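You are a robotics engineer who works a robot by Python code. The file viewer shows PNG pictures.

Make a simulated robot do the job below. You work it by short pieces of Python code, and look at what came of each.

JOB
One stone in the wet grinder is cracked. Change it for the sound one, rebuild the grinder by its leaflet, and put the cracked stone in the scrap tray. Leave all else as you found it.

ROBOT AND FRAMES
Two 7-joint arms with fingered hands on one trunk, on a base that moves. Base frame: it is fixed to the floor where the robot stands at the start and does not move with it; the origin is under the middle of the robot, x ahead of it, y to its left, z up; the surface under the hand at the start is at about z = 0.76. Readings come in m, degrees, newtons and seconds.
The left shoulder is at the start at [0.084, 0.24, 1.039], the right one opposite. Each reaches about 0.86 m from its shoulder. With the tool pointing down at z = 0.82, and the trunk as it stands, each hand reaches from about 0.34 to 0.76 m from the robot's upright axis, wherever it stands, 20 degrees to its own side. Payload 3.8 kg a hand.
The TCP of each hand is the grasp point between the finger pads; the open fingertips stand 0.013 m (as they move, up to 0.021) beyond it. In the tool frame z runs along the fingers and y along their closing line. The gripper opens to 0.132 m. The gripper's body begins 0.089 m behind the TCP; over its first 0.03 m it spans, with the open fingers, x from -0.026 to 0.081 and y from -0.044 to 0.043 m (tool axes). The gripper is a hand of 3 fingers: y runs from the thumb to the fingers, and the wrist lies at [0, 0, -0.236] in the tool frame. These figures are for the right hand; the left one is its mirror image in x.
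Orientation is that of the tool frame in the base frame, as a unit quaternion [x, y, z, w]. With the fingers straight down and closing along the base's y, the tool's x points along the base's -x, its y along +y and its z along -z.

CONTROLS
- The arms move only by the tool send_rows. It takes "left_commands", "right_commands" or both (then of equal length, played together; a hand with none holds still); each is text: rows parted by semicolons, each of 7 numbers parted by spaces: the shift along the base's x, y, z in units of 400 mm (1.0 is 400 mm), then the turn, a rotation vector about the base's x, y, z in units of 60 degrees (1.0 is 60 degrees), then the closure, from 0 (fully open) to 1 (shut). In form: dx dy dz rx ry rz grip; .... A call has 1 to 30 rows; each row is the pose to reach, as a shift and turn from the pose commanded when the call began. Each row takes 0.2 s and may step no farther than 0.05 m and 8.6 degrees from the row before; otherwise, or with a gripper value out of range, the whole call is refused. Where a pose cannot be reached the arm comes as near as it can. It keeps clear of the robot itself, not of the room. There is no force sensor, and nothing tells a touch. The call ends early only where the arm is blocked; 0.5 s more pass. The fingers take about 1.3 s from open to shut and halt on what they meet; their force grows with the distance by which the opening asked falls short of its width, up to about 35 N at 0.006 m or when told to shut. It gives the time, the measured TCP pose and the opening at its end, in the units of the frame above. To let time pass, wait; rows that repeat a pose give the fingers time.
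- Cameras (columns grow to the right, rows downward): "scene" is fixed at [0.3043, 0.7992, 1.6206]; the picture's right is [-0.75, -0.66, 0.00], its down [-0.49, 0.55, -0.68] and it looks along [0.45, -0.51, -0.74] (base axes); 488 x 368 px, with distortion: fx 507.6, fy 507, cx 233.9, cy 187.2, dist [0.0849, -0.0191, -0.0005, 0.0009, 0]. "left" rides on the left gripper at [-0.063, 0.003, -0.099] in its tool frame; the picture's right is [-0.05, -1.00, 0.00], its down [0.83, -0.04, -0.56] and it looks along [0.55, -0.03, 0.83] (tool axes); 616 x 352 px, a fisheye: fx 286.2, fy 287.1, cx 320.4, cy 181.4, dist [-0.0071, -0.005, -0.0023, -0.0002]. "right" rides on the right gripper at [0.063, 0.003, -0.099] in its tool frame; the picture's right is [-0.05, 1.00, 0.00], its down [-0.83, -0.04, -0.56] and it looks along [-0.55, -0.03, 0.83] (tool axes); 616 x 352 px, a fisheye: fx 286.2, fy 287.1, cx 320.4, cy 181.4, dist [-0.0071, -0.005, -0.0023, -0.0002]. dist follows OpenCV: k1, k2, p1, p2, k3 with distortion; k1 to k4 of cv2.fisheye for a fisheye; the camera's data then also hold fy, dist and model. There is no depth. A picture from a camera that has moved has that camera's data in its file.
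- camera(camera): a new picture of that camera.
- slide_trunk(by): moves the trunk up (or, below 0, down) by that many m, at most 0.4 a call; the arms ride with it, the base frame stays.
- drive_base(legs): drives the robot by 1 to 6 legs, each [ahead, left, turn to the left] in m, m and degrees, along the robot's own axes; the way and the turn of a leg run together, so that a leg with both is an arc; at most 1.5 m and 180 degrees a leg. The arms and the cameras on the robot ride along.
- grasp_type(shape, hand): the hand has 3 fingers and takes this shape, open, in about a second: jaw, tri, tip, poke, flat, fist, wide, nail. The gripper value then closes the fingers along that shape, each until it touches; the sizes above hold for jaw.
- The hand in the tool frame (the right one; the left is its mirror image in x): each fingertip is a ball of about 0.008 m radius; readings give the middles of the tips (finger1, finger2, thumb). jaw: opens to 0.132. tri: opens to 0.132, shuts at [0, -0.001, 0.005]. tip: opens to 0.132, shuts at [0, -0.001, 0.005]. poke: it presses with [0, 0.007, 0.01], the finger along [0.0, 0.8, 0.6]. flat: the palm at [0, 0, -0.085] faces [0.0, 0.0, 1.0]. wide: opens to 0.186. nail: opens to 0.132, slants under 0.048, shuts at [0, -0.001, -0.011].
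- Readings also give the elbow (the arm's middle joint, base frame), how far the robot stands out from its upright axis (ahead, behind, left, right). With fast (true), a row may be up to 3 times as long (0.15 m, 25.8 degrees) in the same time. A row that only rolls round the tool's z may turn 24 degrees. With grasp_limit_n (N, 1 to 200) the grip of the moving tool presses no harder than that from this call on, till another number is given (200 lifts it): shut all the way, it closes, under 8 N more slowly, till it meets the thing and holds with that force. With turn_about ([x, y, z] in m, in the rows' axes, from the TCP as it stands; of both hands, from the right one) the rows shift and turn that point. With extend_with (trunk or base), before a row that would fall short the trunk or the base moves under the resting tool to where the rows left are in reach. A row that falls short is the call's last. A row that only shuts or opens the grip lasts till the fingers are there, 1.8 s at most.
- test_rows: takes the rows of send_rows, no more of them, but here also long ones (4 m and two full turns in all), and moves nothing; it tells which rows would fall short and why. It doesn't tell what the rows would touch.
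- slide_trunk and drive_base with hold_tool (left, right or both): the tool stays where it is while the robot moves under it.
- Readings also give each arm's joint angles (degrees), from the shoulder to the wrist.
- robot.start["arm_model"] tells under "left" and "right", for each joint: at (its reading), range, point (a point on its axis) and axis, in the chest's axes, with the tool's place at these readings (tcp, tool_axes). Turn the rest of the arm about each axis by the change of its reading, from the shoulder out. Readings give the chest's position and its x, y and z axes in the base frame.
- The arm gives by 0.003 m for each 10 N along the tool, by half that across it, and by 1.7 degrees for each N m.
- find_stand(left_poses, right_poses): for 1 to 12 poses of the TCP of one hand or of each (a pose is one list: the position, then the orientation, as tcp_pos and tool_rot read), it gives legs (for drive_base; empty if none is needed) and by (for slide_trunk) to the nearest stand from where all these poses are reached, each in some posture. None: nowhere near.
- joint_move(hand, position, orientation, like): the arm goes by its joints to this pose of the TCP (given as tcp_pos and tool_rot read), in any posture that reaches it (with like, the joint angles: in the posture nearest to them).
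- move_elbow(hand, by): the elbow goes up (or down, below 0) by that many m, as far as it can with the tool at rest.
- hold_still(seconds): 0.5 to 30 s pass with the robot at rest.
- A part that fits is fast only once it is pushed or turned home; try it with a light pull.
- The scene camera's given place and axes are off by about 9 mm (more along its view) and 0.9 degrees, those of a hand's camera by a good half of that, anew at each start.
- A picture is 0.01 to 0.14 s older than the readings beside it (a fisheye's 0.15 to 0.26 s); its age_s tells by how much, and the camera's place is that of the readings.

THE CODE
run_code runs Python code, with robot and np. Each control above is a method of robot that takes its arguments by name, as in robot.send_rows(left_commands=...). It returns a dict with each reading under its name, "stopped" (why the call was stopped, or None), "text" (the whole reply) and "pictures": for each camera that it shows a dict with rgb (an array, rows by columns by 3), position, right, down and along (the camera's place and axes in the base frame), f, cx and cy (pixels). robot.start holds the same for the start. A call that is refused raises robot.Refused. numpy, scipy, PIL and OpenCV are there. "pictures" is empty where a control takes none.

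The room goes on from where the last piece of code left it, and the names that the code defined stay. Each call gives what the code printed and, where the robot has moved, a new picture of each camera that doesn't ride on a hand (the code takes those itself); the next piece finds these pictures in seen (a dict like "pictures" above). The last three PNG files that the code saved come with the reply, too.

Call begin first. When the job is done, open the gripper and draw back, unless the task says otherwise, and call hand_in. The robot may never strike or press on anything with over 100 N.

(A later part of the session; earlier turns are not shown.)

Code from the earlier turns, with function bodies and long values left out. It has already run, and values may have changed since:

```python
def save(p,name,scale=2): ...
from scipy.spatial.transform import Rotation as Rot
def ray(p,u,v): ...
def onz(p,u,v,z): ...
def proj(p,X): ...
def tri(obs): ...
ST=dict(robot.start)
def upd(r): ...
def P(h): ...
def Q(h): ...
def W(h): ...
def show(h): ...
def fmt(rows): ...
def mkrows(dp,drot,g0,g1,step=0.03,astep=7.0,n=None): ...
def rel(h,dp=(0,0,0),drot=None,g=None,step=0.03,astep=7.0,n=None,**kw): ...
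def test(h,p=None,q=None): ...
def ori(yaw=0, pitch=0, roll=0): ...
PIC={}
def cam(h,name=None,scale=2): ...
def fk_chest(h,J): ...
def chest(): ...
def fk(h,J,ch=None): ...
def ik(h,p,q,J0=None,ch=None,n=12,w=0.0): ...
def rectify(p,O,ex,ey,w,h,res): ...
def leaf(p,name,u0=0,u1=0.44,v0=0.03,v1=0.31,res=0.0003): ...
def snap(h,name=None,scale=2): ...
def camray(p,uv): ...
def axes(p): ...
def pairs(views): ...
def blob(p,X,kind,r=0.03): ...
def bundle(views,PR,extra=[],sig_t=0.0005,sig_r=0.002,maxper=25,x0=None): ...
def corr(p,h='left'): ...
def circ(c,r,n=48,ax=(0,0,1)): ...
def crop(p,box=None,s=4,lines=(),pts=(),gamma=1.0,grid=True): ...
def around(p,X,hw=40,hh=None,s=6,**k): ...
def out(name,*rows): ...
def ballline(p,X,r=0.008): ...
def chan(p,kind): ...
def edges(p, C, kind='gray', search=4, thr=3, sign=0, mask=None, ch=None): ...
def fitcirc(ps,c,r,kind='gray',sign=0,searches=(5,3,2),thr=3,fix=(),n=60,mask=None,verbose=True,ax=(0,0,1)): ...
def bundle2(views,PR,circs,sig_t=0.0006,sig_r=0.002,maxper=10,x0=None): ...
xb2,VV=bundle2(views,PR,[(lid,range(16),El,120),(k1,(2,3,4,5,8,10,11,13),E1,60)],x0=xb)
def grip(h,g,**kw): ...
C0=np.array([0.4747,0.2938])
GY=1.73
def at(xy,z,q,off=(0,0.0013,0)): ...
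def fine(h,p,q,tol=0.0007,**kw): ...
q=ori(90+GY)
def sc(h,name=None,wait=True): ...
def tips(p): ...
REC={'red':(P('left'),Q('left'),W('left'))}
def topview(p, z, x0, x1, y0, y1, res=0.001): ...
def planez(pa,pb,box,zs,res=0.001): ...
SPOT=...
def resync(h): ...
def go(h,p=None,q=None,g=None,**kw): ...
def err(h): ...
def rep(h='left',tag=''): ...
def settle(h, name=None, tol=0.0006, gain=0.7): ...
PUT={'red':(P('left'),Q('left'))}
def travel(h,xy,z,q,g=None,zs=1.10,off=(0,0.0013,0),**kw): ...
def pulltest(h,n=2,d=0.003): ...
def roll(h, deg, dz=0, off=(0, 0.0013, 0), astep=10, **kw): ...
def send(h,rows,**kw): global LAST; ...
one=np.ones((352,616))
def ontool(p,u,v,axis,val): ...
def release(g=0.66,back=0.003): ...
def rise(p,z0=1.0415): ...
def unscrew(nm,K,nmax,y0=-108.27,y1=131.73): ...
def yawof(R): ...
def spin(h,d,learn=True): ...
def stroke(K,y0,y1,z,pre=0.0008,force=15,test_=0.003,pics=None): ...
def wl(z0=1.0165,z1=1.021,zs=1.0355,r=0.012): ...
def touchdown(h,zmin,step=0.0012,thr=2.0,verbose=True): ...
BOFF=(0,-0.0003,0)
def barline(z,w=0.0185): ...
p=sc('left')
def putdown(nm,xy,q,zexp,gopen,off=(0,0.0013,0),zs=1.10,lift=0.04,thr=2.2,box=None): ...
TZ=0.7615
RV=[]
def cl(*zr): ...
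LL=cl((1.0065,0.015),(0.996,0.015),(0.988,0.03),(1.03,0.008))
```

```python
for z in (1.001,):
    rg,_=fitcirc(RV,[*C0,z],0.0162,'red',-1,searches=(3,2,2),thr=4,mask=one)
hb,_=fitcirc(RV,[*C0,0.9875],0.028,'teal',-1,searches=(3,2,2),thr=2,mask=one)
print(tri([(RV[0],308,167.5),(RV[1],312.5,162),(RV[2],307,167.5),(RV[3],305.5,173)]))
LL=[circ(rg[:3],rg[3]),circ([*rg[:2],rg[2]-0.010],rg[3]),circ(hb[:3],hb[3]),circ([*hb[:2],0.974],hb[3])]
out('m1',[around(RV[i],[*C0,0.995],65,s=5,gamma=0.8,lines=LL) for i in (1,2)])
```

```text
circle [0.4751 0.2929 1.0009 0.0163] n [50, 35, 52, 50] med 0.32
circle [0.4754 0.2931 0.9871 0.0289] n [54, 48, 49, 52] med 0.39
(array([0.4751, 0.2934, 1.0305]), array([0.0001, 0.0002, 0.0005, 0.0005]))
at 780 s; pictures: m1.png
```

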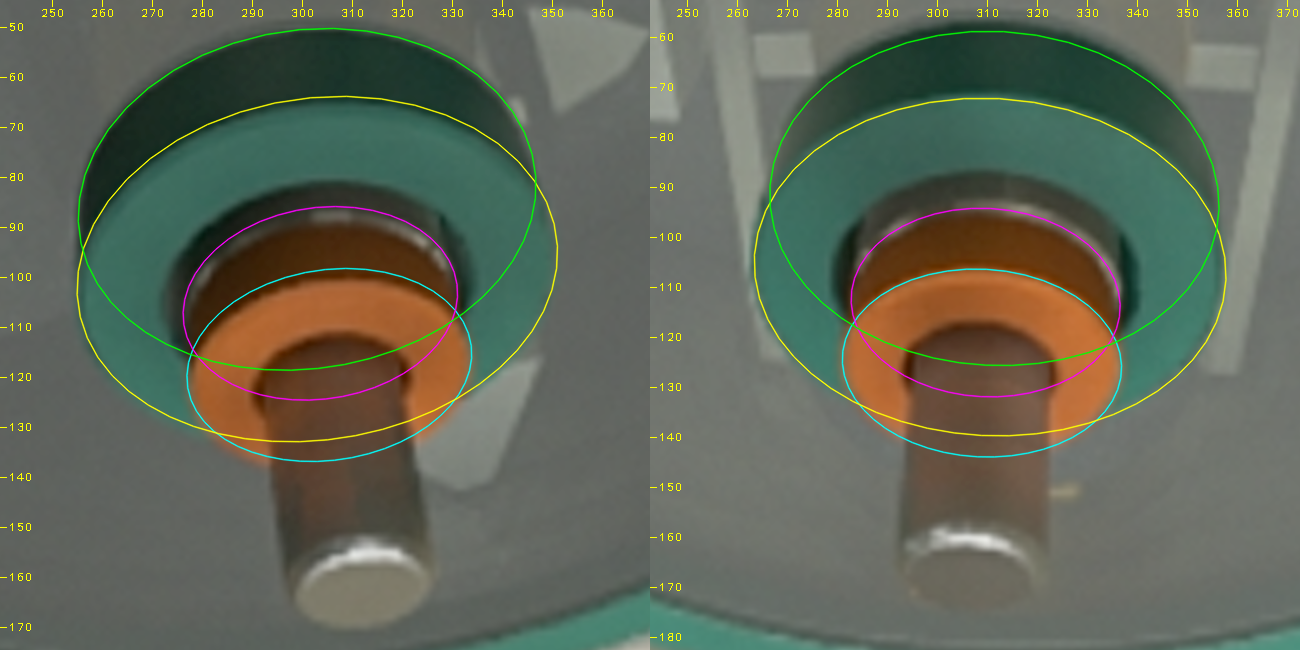

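```python
C0=np.array([0.4751,0.2934])
go('left',at(C0,1.05,q),q,g=0.6,astep=8); settle('left',gain=0.6)
go('left',at(C0,1.004,q),q,step=0.01); p=settle('left','ring0',gain=0.6); rep(); ims=[crop(p,(220,100,400,260),4,lines=LL[:1])]
grip('left',1.0,grasp_limit_n=10); p=sc('left','ring1'); rep(); print(p['ft']); REC['ring']=(P('left'),Q('left'),W('left')); ims.append(crop(p,(220,100,400,260),4))
ims+=pulltest('left',2,0.004)
out('m1',ims[:2],ims[2:])
```

```text
p [0.4764 0.2948 1.0045] e_mm [-0.   1.3  0.5] e_deg [-0.05  0.11 -0.12] w 0.0535
 p [0.4763 0.2947 1.0046] e_mm [-0.1  1.2  0.6] e_deg [-0.05  0.11 -0.21] w 0.0253
[[-0.0117, 0.0204, 0.005], [0.0126, 0.0206, 0.0052], [-0.0009, -0.0214, 0.0028]]
 p [0.4778 0.2935 1.0084] e_mm [1.4 0.1 0.4] e_deg [-0.05  0.12 -0.1 ] w 0.0253
 p [0.4778 0.2939 1.013 ] e_mm [1.4 0.5 1. ] e_deg [ 0.03  0.16 -0.14] w 0.0253
at 792 s; pictures: scene, m1.png
```

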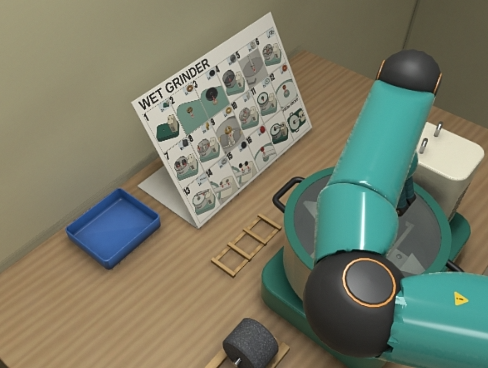

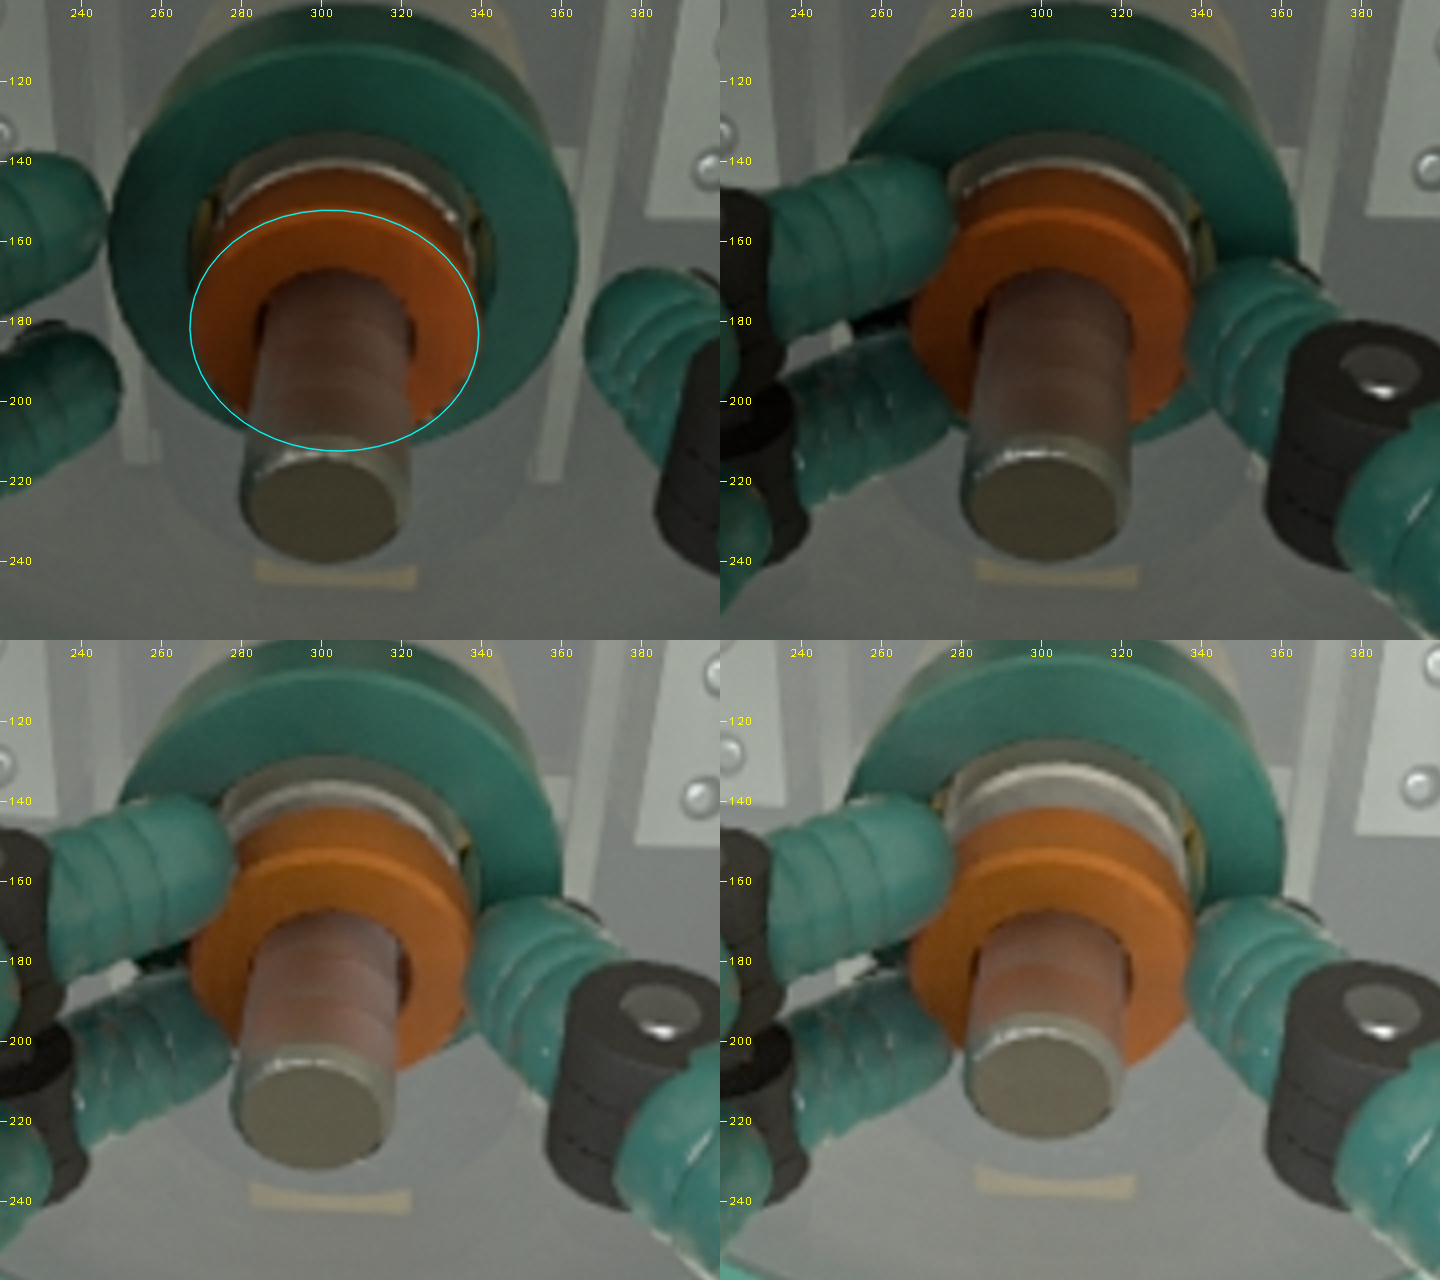

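```python
rel('left',(0,0,0.04),step=0.005); p=sc('left','ring2'); rep(); out('m2',crop(p,(220,80,400,240),4))
SPOT['ring']=(0.408,0.51)
putdown('ring',SPOT['ring'],q,TZ+0.0128,0.66,zs=1.08)
```

```text
p [0.4766 0.2936 1.052 ] e_mm [0.2 0.1 0. ] e_deg [-0.04  0.17 -0.21] w 0.024
touch [(0.7754, -0.7), (0.7758, 0.9), (0.7749, 1.2), (0.7747, 2.2)]
 p [0.4097 0.5103 0.7749] e_mm [0.4 0.3 1.1] e_deg [-0.06  0.05 -0.16] w 0.0257
at 811 s; pictures: scene, m2.png, m1.png
```

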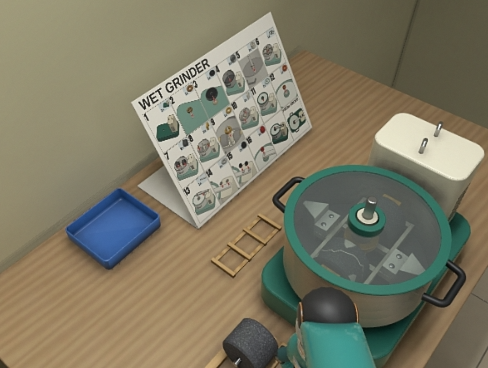

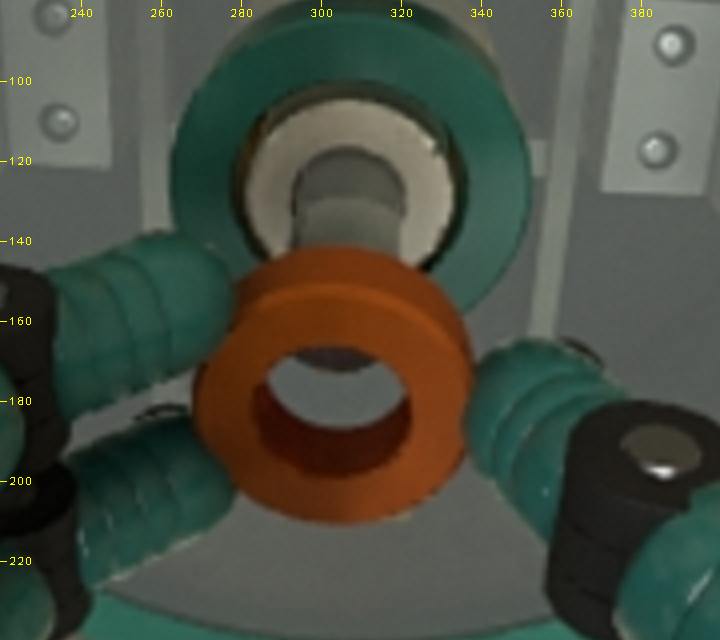

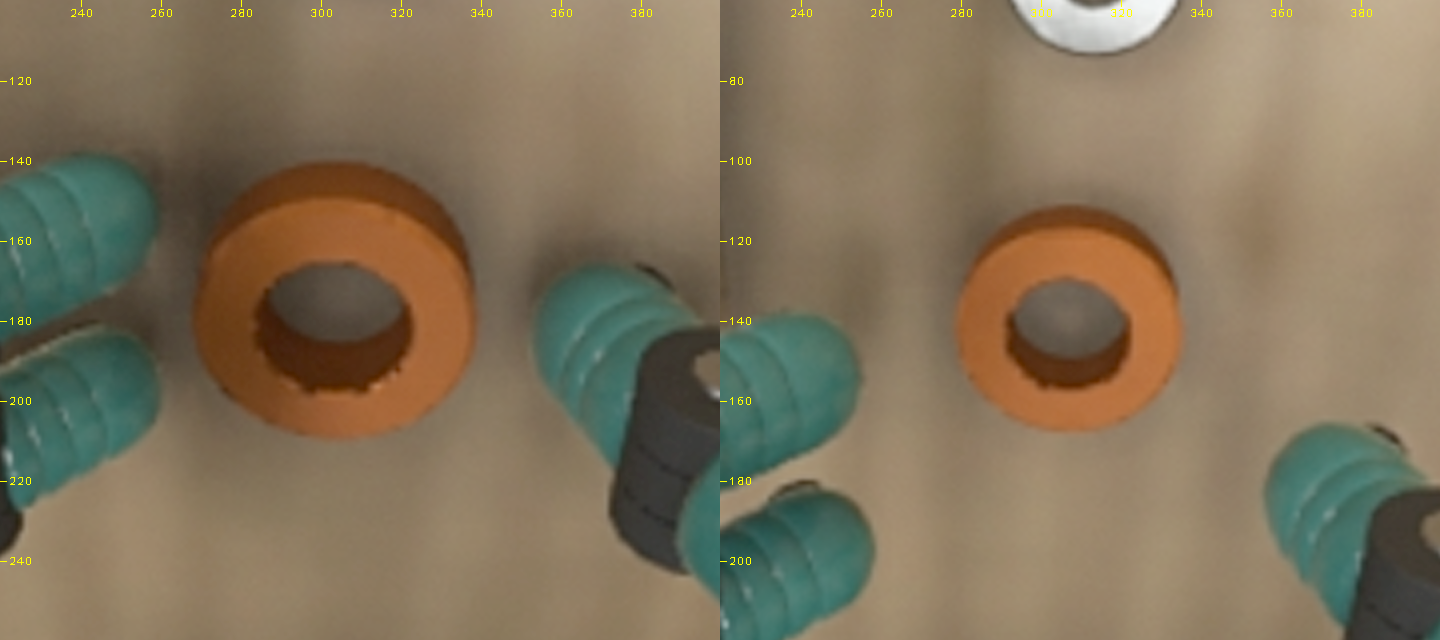

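```python
lo,_=fitcirc(VV[:16],[*C0,0.974],0.128,'teal',-1,searches=(4,3,2),thr=3,n=120)
p=corr(PIC['a1']); 
for n,(u,v) in dict(edgeL=(908,25),backL=(803,525),rackC=(866,268),rackD=(575,255),trayA=(552,456),trayB=(655,456),trayC=(655,530),leafBL=(513,412)).items():
    print(n,onz(p,u/2,v/2,0.7615))
travel('left',(0.56,0.62),1.05,q,g=0.3,zs=1.05); p=sc('left','t5')
out('m1',topview(p,0.7615,0.45,1.02,0.35,0.85,0.0006))
print(ST['robot x, y, heading'],ST['chest position'],ST['trunk travel left (down, up)'])
print(robot.find_stand(left_poses=[[0.715,0.65,0.785]+list(q.as_quat()),[0.715,0.65,1.07]+list(q.as_quat()),[0.475,0.293,1.07]+list(q.as_quat())])['text'])
```

```text
circle [0.4749 0.2938 0.9724 0.1307] n [75, 84, 50, 46, 18, 49, 63, 87, 77, 103, 74, 38, 23, 29, 59, 69] med 0.17
edgeL [0.2832 0.7865 0.7615]
backL [0.9994 0.8189 0.7615]
rackC [0.5624 0.7923 0.7615]
rackD [0.5728 0.4624 0.7615]
trayA [0.8665 0.4309 0.7615]
trayB [0.8572 0.5712 0.7615]
trayC [1.0134 0.5838 0.7615]
leafBL [0.7932 0.3821 0.7615]
[0.0715, 0.1483, -0.2] [0.053, 0.1499, 1.1823] [-0.479, 0.002]
legs: [[0.075, 0.15, 0.0], [0.0, 0.0, -30.0]]
by: 0.0
at 817 s; pictures: scene, m1.png
```

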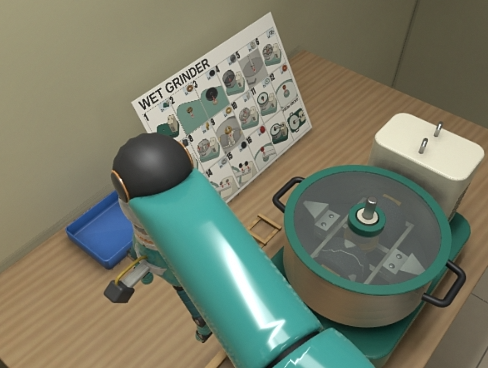

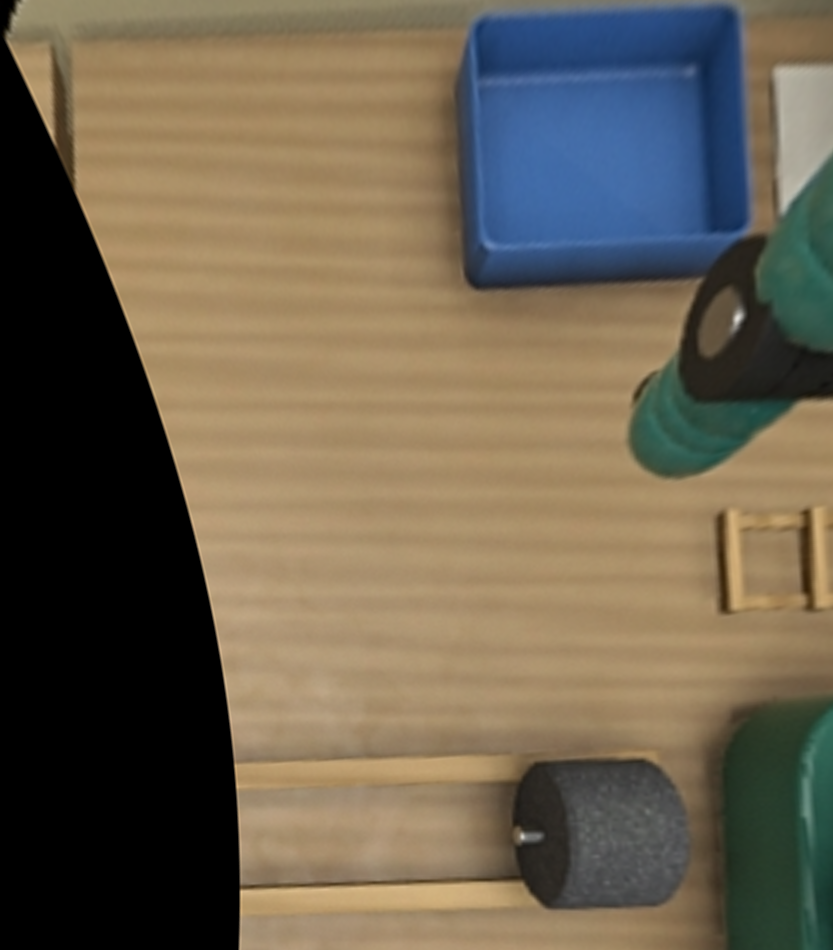

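```python
p=PIC['b1']
for n,(u,v,y) in dict(knee=(765,320,0.08),belly=(832,480,0.0),lsh=(818,575,0.24),foot=(742,150,-0.1)).items():
    o,d=ray(p,u/2,v/2); print(n,o+d*(y-o[1])/d[1])
for bx,by,dz in [(0.07,0.15,-0.12),(0.08,0.25,-0.1),(0.08,0.30,-0.1),(0.08,0.30,0)]:
    C=Rot.from_euler('y',8 if dz==0 else 25,degrees=True).as_matrix(); c=np.array([bx+(-0.018 if dz==0 else 0.038),by,1.183+dz])
    s=ik('left',np.array([0.715,0.665,0.785]),q,J0=np.array([90,60,-70,60,-80,70,30.]),ch=(c,C),n=1); s2=ik('left',np.array([0.475,0.293,1.06]),q,J0=np.array([90,60,-70,90,-80,90,60.]),ch=(c,C),n=1)
    print(bx,by,dz,round(s[0][0],1),s[0][1].round(0),round(s2[0][0],1),s2[0][1].round(0))
```

```text
knee [0.1348 0.08   0.419 ]
belly [0.1545 0.     0.8612]
lsh [0.1159 0.24   0.8086]
foot [ 0.1038 -0.1    -0.0294]
0.07 0.15 -0.12 3.2 [100.  54. -83.  11. -76.  84. -19.] 0.0 [141.  71. -78. 112. -57.  99.  75.]
0.08 0.25 -0.1 0.0 [100.  65. -86.  52. -78.  77.  10.] 0.0 [141.  55. -79. 108. -58.  93.  86.]
0.08 0.3 -0.1 0.0 [102.  63. -86.  59. -79.  76.  19.] 0.0 [143.  46. -79. 101. -58.  92.  89.]
0.08 0.3 0 14.9 [ 78.  31. -83.  11. -78.  69.  -4.] 0.0 [120.  39. -90.  98. -65.  78.  81.]
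at 817 s; pictures: none, as the robot has not moved
```

```python
resync('right')
try: rel('right',(0,-0.10,-0.03))
except RuntimeError as e: print(e)
go('left',(0.50,0.45,1.10),q)
r=upd(robot.drive_base(legs=[[0.005,0.10,0]])); print(r['stopped'],ST['robot x, y, heading']); sc('left'); resync('left'); resync('right'); show('right')
HOFF=(0,0.0006,0)
travel('left',C0,1.05,q,g=0.38,zs=1.08,off=HOFF); settle('left',gain=0.7)
go('left',at(C0,1.01,q,HOFF),q,step=0.012); settle('left',gain=0.6)
go('left',at(C0,0.9875,q,HOFF),q,step=0.008); p=sc('left','lid0'); rep(); show('left')
out('m1',crop(p,(170,60,440,280),4,lines=[circ([*C0,0.9875],0.029)]))
```

```text
None [0.072, 0.2471, -0.2]
right t=822.8 p=[ 0.3926 -0.1795  1.1978] x=[-1.     0.002 -0.004] y=[0.002 1.    0.   ] z=[ 0.004 -0.    -1.   ] w=0.1317 J=[97.9, 106.0, -59.3, 105.6, 116.5, -112.5, -60.7] elb=[0.1433, -0.2882, 1.3032] stop=None
 p [0.4745 0.293  0.9881] e_mm [-1.2 -0.4  0.6] e_deg [-0.06  0.03  0.21] w 0.0815
left t=831.6 p=[0.4745 0.293  0.9881] x=[ 0.034 -0.999  0.001] y=[-0.999 -0.034  0.001] z=[-0.001 -0.001 -1.   ] w=0.0815 J=[90.6, 41.7, -67.0, 106.0, -88.2, 94.1, 85.1] elb=[0.4131, 0.5846, 1.2034] stop=None
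at 832 s; pictures: scene, m1.png
```

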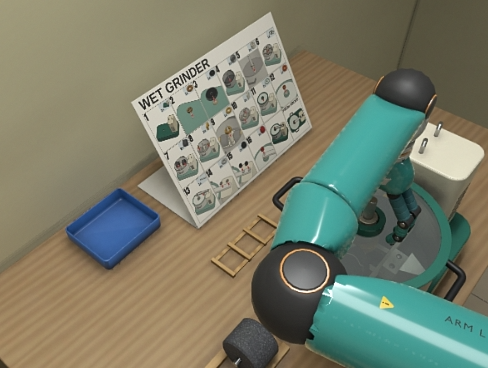

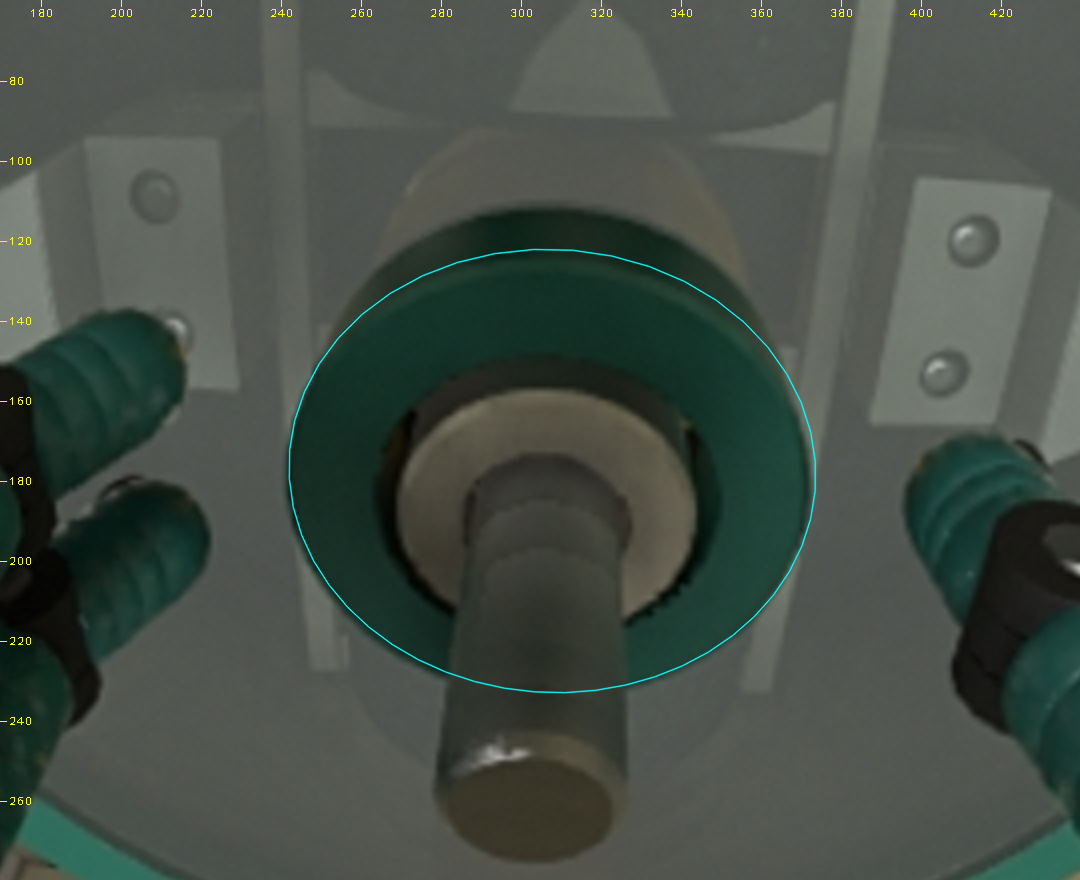

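```python
grip('left',1.0,grasp_limit_n=25); p=sc('left','lid1'); rep(); print(p['ft']); REC['lid']=(P('left'),Q('left'),W('left')); ims=[crop(p,s=1)]
for d in (0.004,0.006,0.01):
    rel('left',(0,0,d),step=0.003); p=sc('left'); rep(); ims.append(crop(p,s=1))
    assert err('left')[0][2]>-4.5
out('m1',ims[:2],ims[2:])
```

```text
p [0.4751 0.294  0.9872] e_mm [-0.6  0.6 -0.3] e_deg [-0.05  0.16  0.35] w 0.0441
[[-0.0119, 0.0269, 0.0031], [0.0126, 0.0286, 0.0051], [-0.0009, -0.0305, 0.0021]]
 p [0.4761 0.2941 0.9905] e_mm [ 0.4  0.6 -1. ] e_deg [-0.03  0.07  0.26] w 0.0433
 p [0.4753 0.2944 0.9968] e_mm [-0.4  1.  -0.7] e_deg [-0.12 -0.    0.25] w 0.0433
 p [0.4757 0.294  1.007 ] e_mm [-0.   0.6 -0.5] e_deg [-0.1   0.03  0.26] w 0.0433
at 838 s; pictures: scene, m1.png
```

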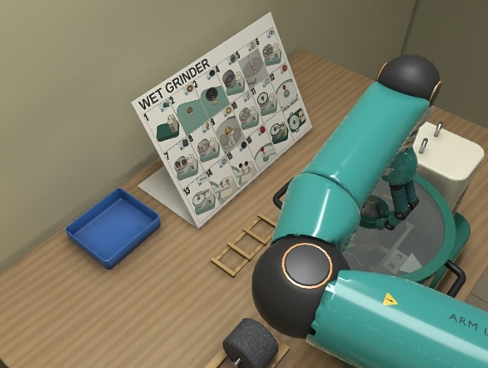

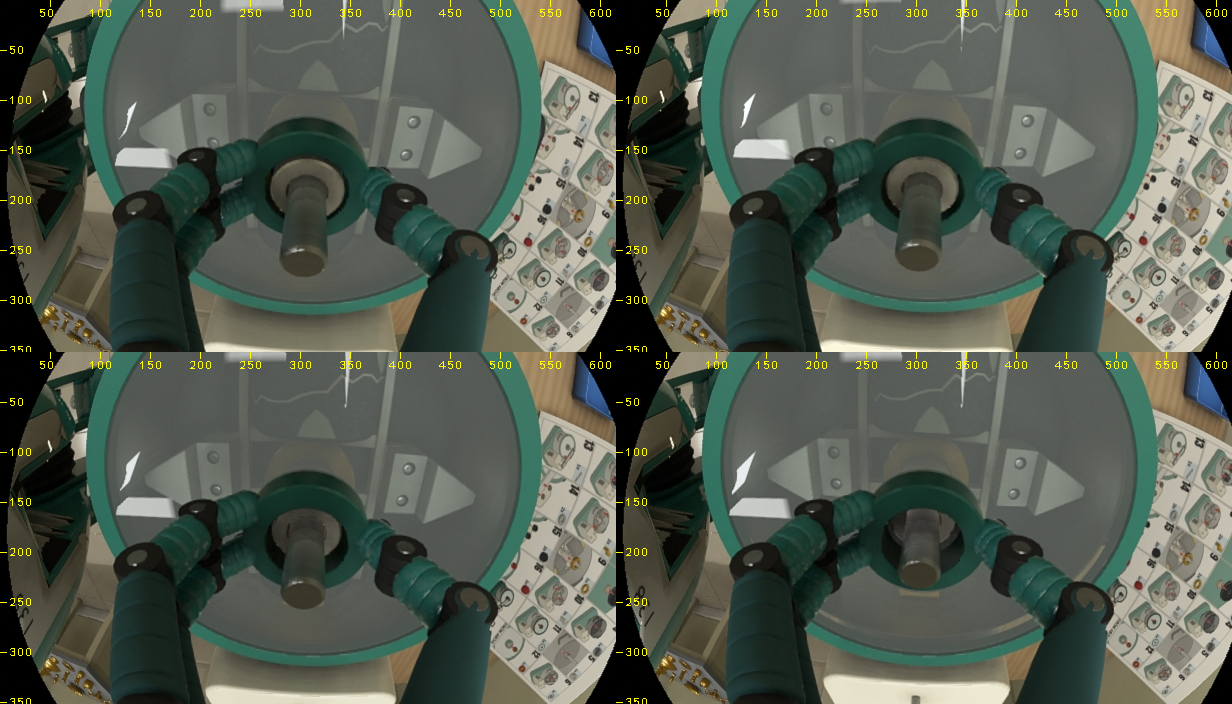

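```python
print(p['ft']); out('m1',crop(p,(170,90,440,260),5,gamma=0.7,lines=[ballline(p,t) for t in tips(p)]))
```

```text
[[-0.0123, 0.0273, 0.0055], [0.0126, 0.0286, 0.0051], [-0.0001, -0.0297, 0.0028]]
at 838 s; pictures: m1.png
```

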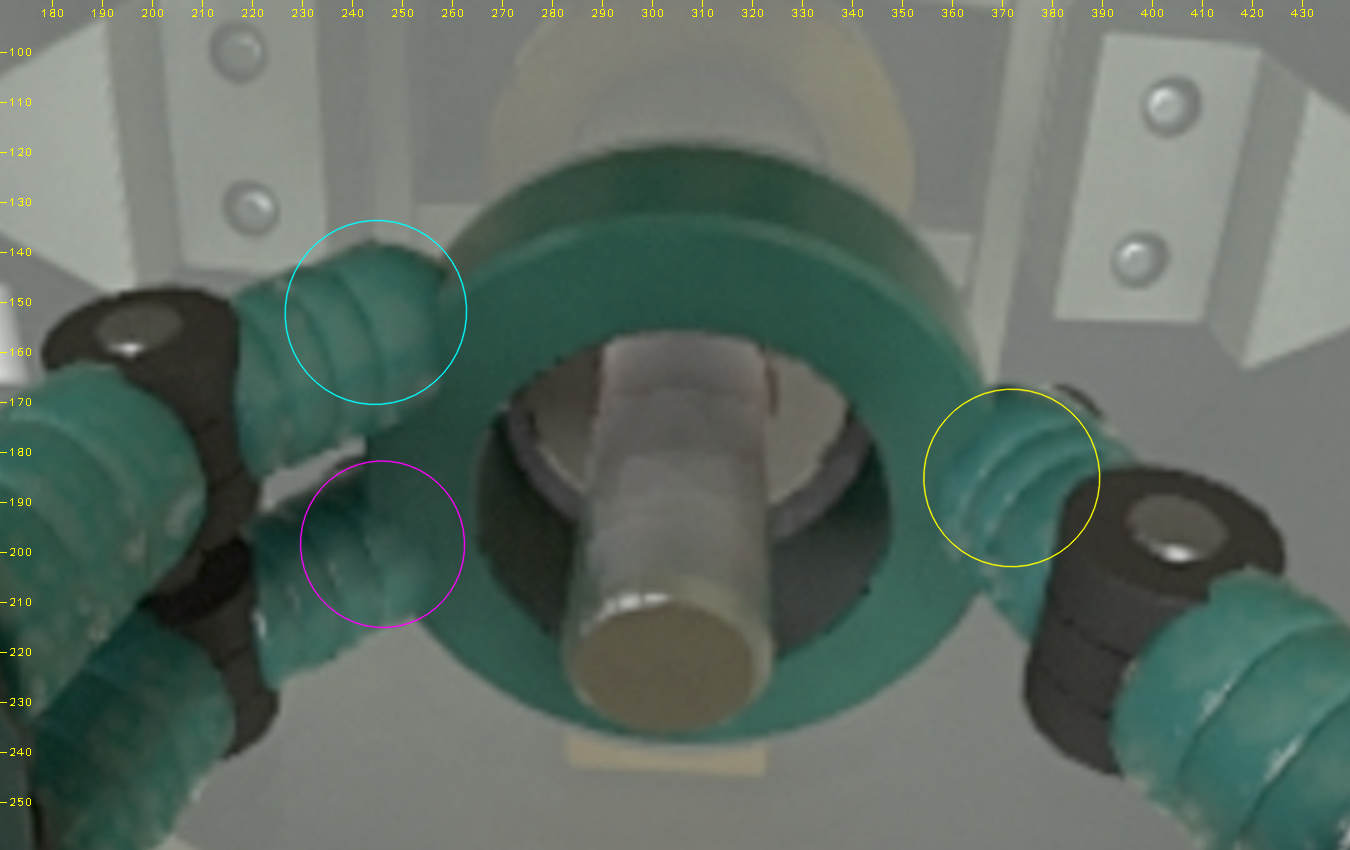

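```python
rel('left',(0,0,0.055),step=0.006); p=sc('left'); rep(); rel('left',(0,0,0.025),step=0.008)
SPOT['lid']=(0.715,0.665)
go('left',at((0.62,0.60),1.087,q,HOFF),q,step=0.018); show('left')
go('left',at((0.62,0.62),0.98,q,HOFF),q,step=0.018); show('left')
p=sc('left'); out('m1',crop(p,s=2))
test('left',at(SPOT['lid'],0.79,q,HOFF),q)
```

```text
p [0.4758 0.296  1.063 ] e_mm [0.1 2.6 0.5] e_deg [0.   0.05 0.25] w 0.0435
left t=846.6 p=[0.6223 0.6013 1.087 ] x=[ 0.034 -0.999 -0.004] y=[-0.999 -0.034 -0.007] z=[ 0.007  0.004 -1.   ] w=0.0436 J=[91.9, 65.6, -62.9, 68.6, -86.1, 103.5, 26.3] elb=[0.345, 0.6937, 1.2524] stop=None
left t=849.1 p=[0.6185 0.6218 0.9808] x=[ 0.034 -0.999 -0.004] y=[-0.999 -0.034 -0.007] z=[ 0.007  0.004 -1.   ] w=0.0436 J=[80.4, 66.9, -64.3, 73.0, -88.7, 91.9, 25.6] elb=[0.3322, 0.7127, 1.2039] stop=None
left hand would fall short: row 8, 9, 10 (row 8: the arm is stretched; short by 0.015 m and 0.0 degrees; the last pose is in reach with the trunk moved by -0.15 m; with extend_with the robot looks for a place from which the rows are in reach)
left fingertips at the last pose, as now bent (base frame): [[0.691, 0.675, 0.785], [0.688, 0.651, 0.785], [0.748, 0.664, 0.787]]
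at 850 s; pictures: scene, m1.png
```

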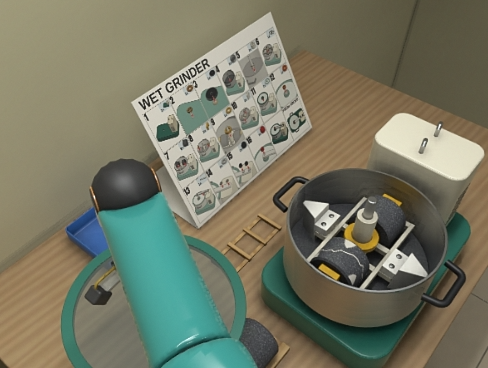

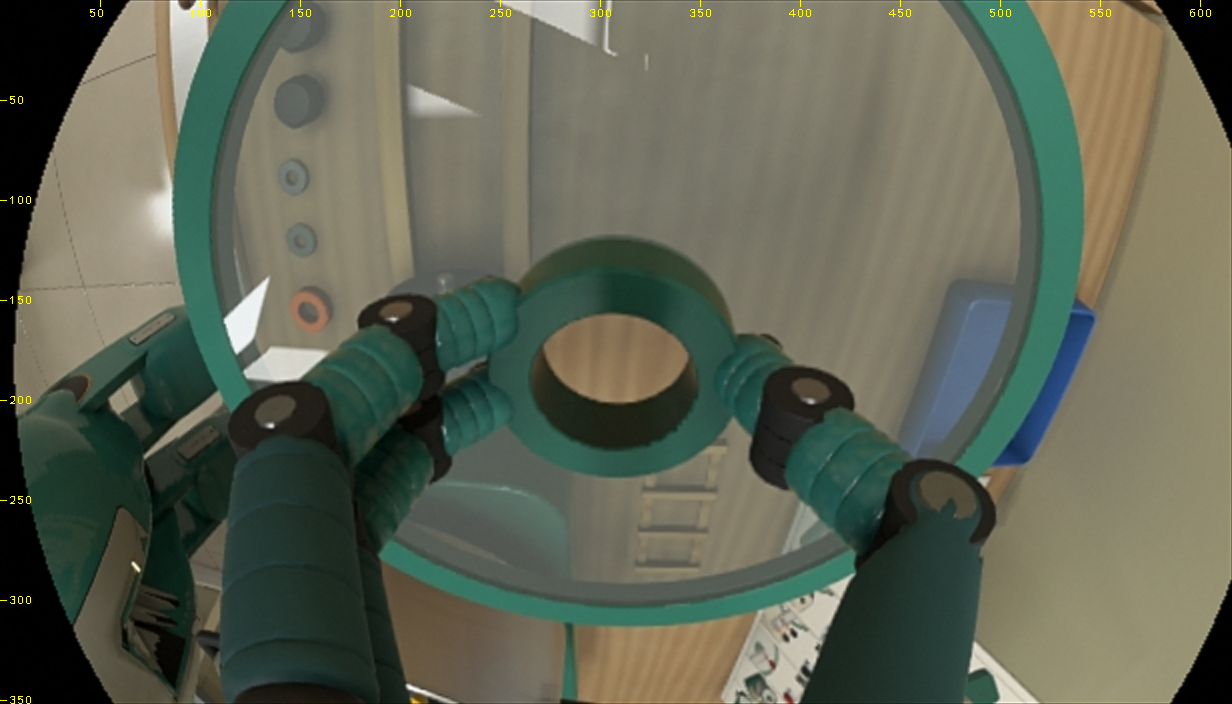

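```python
r=upd(robot.slide_trunk(by=-0.13,hold_tool='left')); print(r['stopped'],ST['chest position']); sc('left'); resync('left'); resync('right'); show('left'); show('right')
test('left',at(SPOT['lid'],0.79,q,HOFF),q)
go('left',at(SPOT['lid'],0.92,q,HOFF),q,step=0.018); go('left',at(SPOT['lid'],0.85,q,HOFF),q,step=0.018); p=settle('left',gain=0.7); rep()
out('m1',crop(p,s=2,lines=[circ([*SPOT['lid'],TZ],0.131)]))
```

```text
None [0.1211, 0.2484, 1.0494]
left t=853.3 p=[0.6195 0.6222 0.9804] x=[ 0.034 -0.999 -0.004] y=[-0.999 -0.034 -0.006] z=[ 0.006  0.004 -1.   ] w=0.0436 J=[107.9, 82.9, -52.8, 84.8, -83.1, 110.3, 32.3] elb=[0.3643, 0.7363, 1.1104] stop=None
right t=853.3 p=[ 0.3942 -0.1797  1.0696] x=[-1.    -0.    -0.004] y=[ 0.     1.    -0.002] z=[ 0.004 -0.002 -1.   ] w=0.1317 J=[87.0, 130.2, -31.4, 112.3, 128.3, -106.2, -66.9] elb=[0.1245, -0.2693, 1.2008] stop=None
every row is in reach
left fingertips at the last pose, as now bent (base frame): [[0.689, 0.675, 0.785], [0.687, 0.651, 0.785], [0.747, 0.665, 0.787]]
 p [0.7161 0.6649 0.8502] e_mm [ 0.5 -0.1  0.2] e_deg [0.   0.19 0.22] w 0.0434
at 857 s; pictures: scene, m1.png
```

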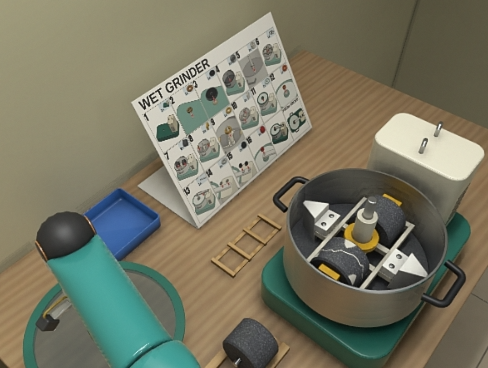

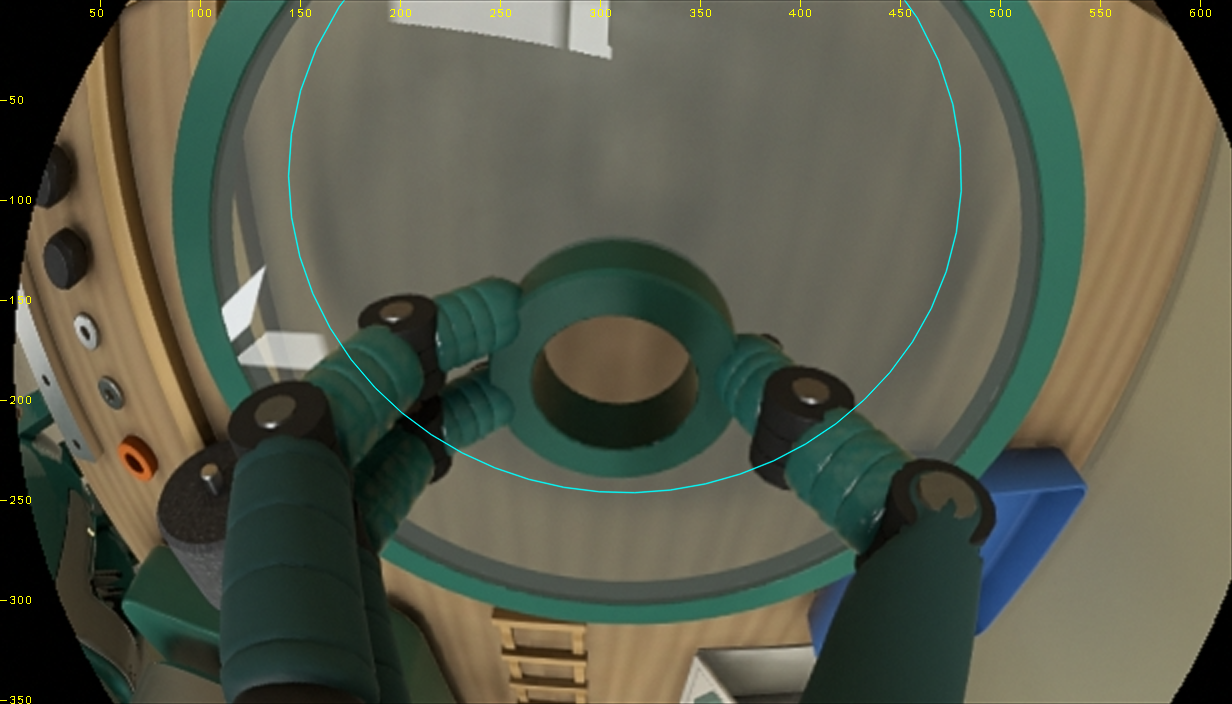

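```python
go('left',at(SPOT['lid'],0.802,q,HOFF),q,step=0.008)
e=touchdown('left',0.775,step=0.0016,thr=2.6)
rel('left',(0,0,e-0.001)); p=sc('left','lid_put0'); PUT['lid']=(P('left'),Q('left')); rep(); a=crop(p,s=1)
grip('left',0.4); p=sc('left','lid_put1'); b=crop(p,s=1)
rel('left',(0,0,0.06),step=0.012); p=sc('left','lid_put2')
out('m1',[a,b],[crop(p,s=1)])
```

```text
touch [(0.8005, 0.1), (0.7998, 1.0), (0.797, -0.2), (0.7963, 0.7), (0.794, 0.0), (0.7928, 0.4), (0.7913, 0.5), (0.7898, 0.6), (0.7892, 1.6), (0.7876, 1.6), (0.7876, 3.2)]
 p [0.7162 0.6651 0.7877] e_mm [0.6 0.1 1.1] e_deg [ 0.04 -0.    0.21] w 0.0429
at 874 s; pictures: scene, m1.png
```

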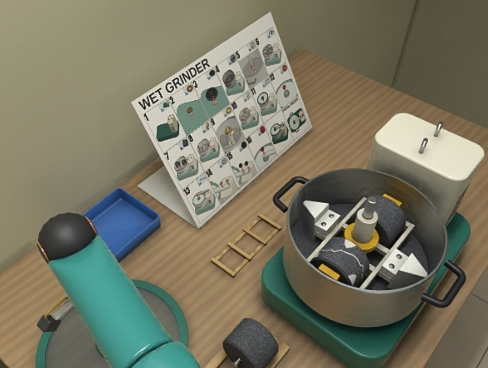

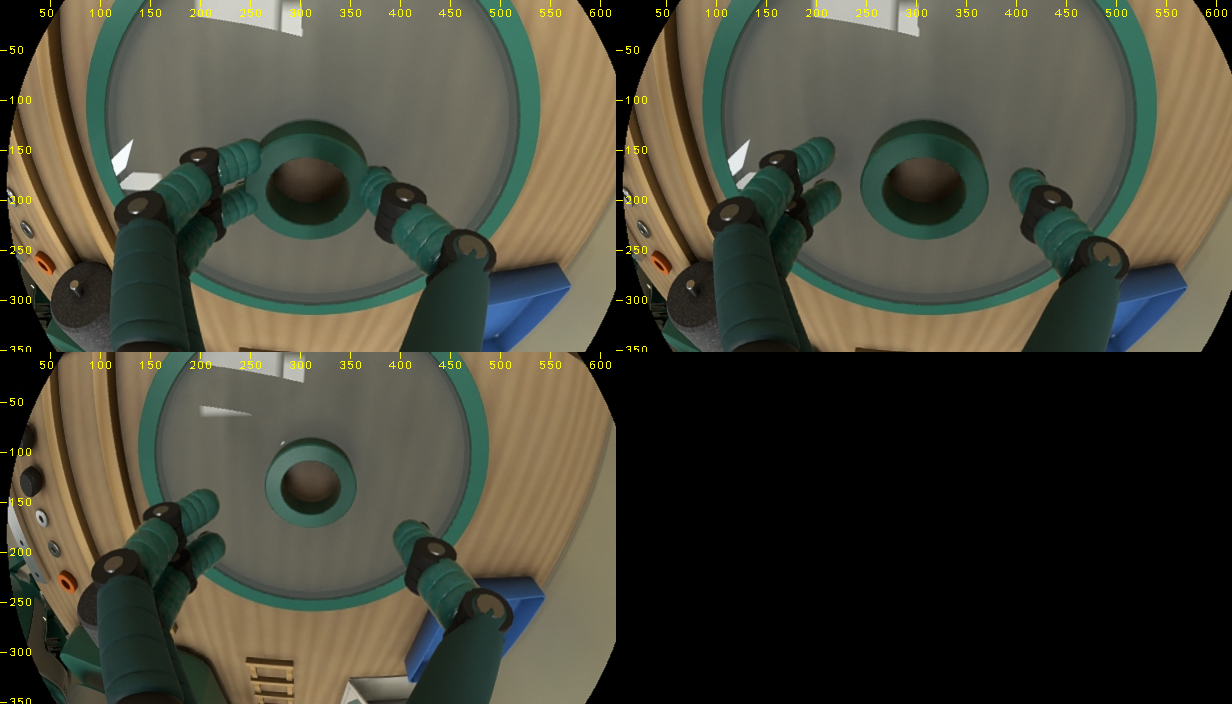

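```python
go('left',(0.62,0.60,0.97),q)
r=upd(robot.slide_trunk(by=0.12)); sc('left'); resync('left'); resync('right'); show('left'); print(ST['chest position'])
go('left',(0.475,0.38,1.07),q,g=0.0); p=settle('left','d1',gain=0.7); show('left')
out('m1',crop(p,(100,0,520,352),3,gamma=0.8))
go('left',(0.475,0.30,1.07),ori(GY),astep=8); p=sc('left','d2'); 
out('m2',crop(p,(100,0,520,352),3,gamma=0.8))
go('left',(0.475,0.27,1.07),ori(GY-90),astep=8); p=sc('left','d3'); 
out('m3',crop(p,(100,0,520,352),3,gamma=0.8))
```

```text
left t=878.6 p=[0.6201 0.6002 1.0899] x=[ 0.03  -1.     0.001] y=[-1.    -0.03   0.006] z=[-0.006 -0.001 -1.   ] w=0.0781 J=[91.9, 66.7, -54.3, 71.3, -88.9, 108.9, 27.9] elb=[0.3551, 0.6951, 1.2273] stop=None
[0.0702, 0.2496, 1.1712]
left t=881.4 p=[0.474  0.3799 1.0697] x=[ 0.031 -1.     0.   ] y=[-1.    -0.031  0.001] z=[-0.001 -0.    -1.   ] w=0.132 J=[96.8, 58.5, -58.8, 112.1, -76.2, 101.4, 78.9] elb=[0.3825, 0.6551, 1.2428] stop=None
at 888 s; pictures: scene, m1.png, m2.png, m3.png
```

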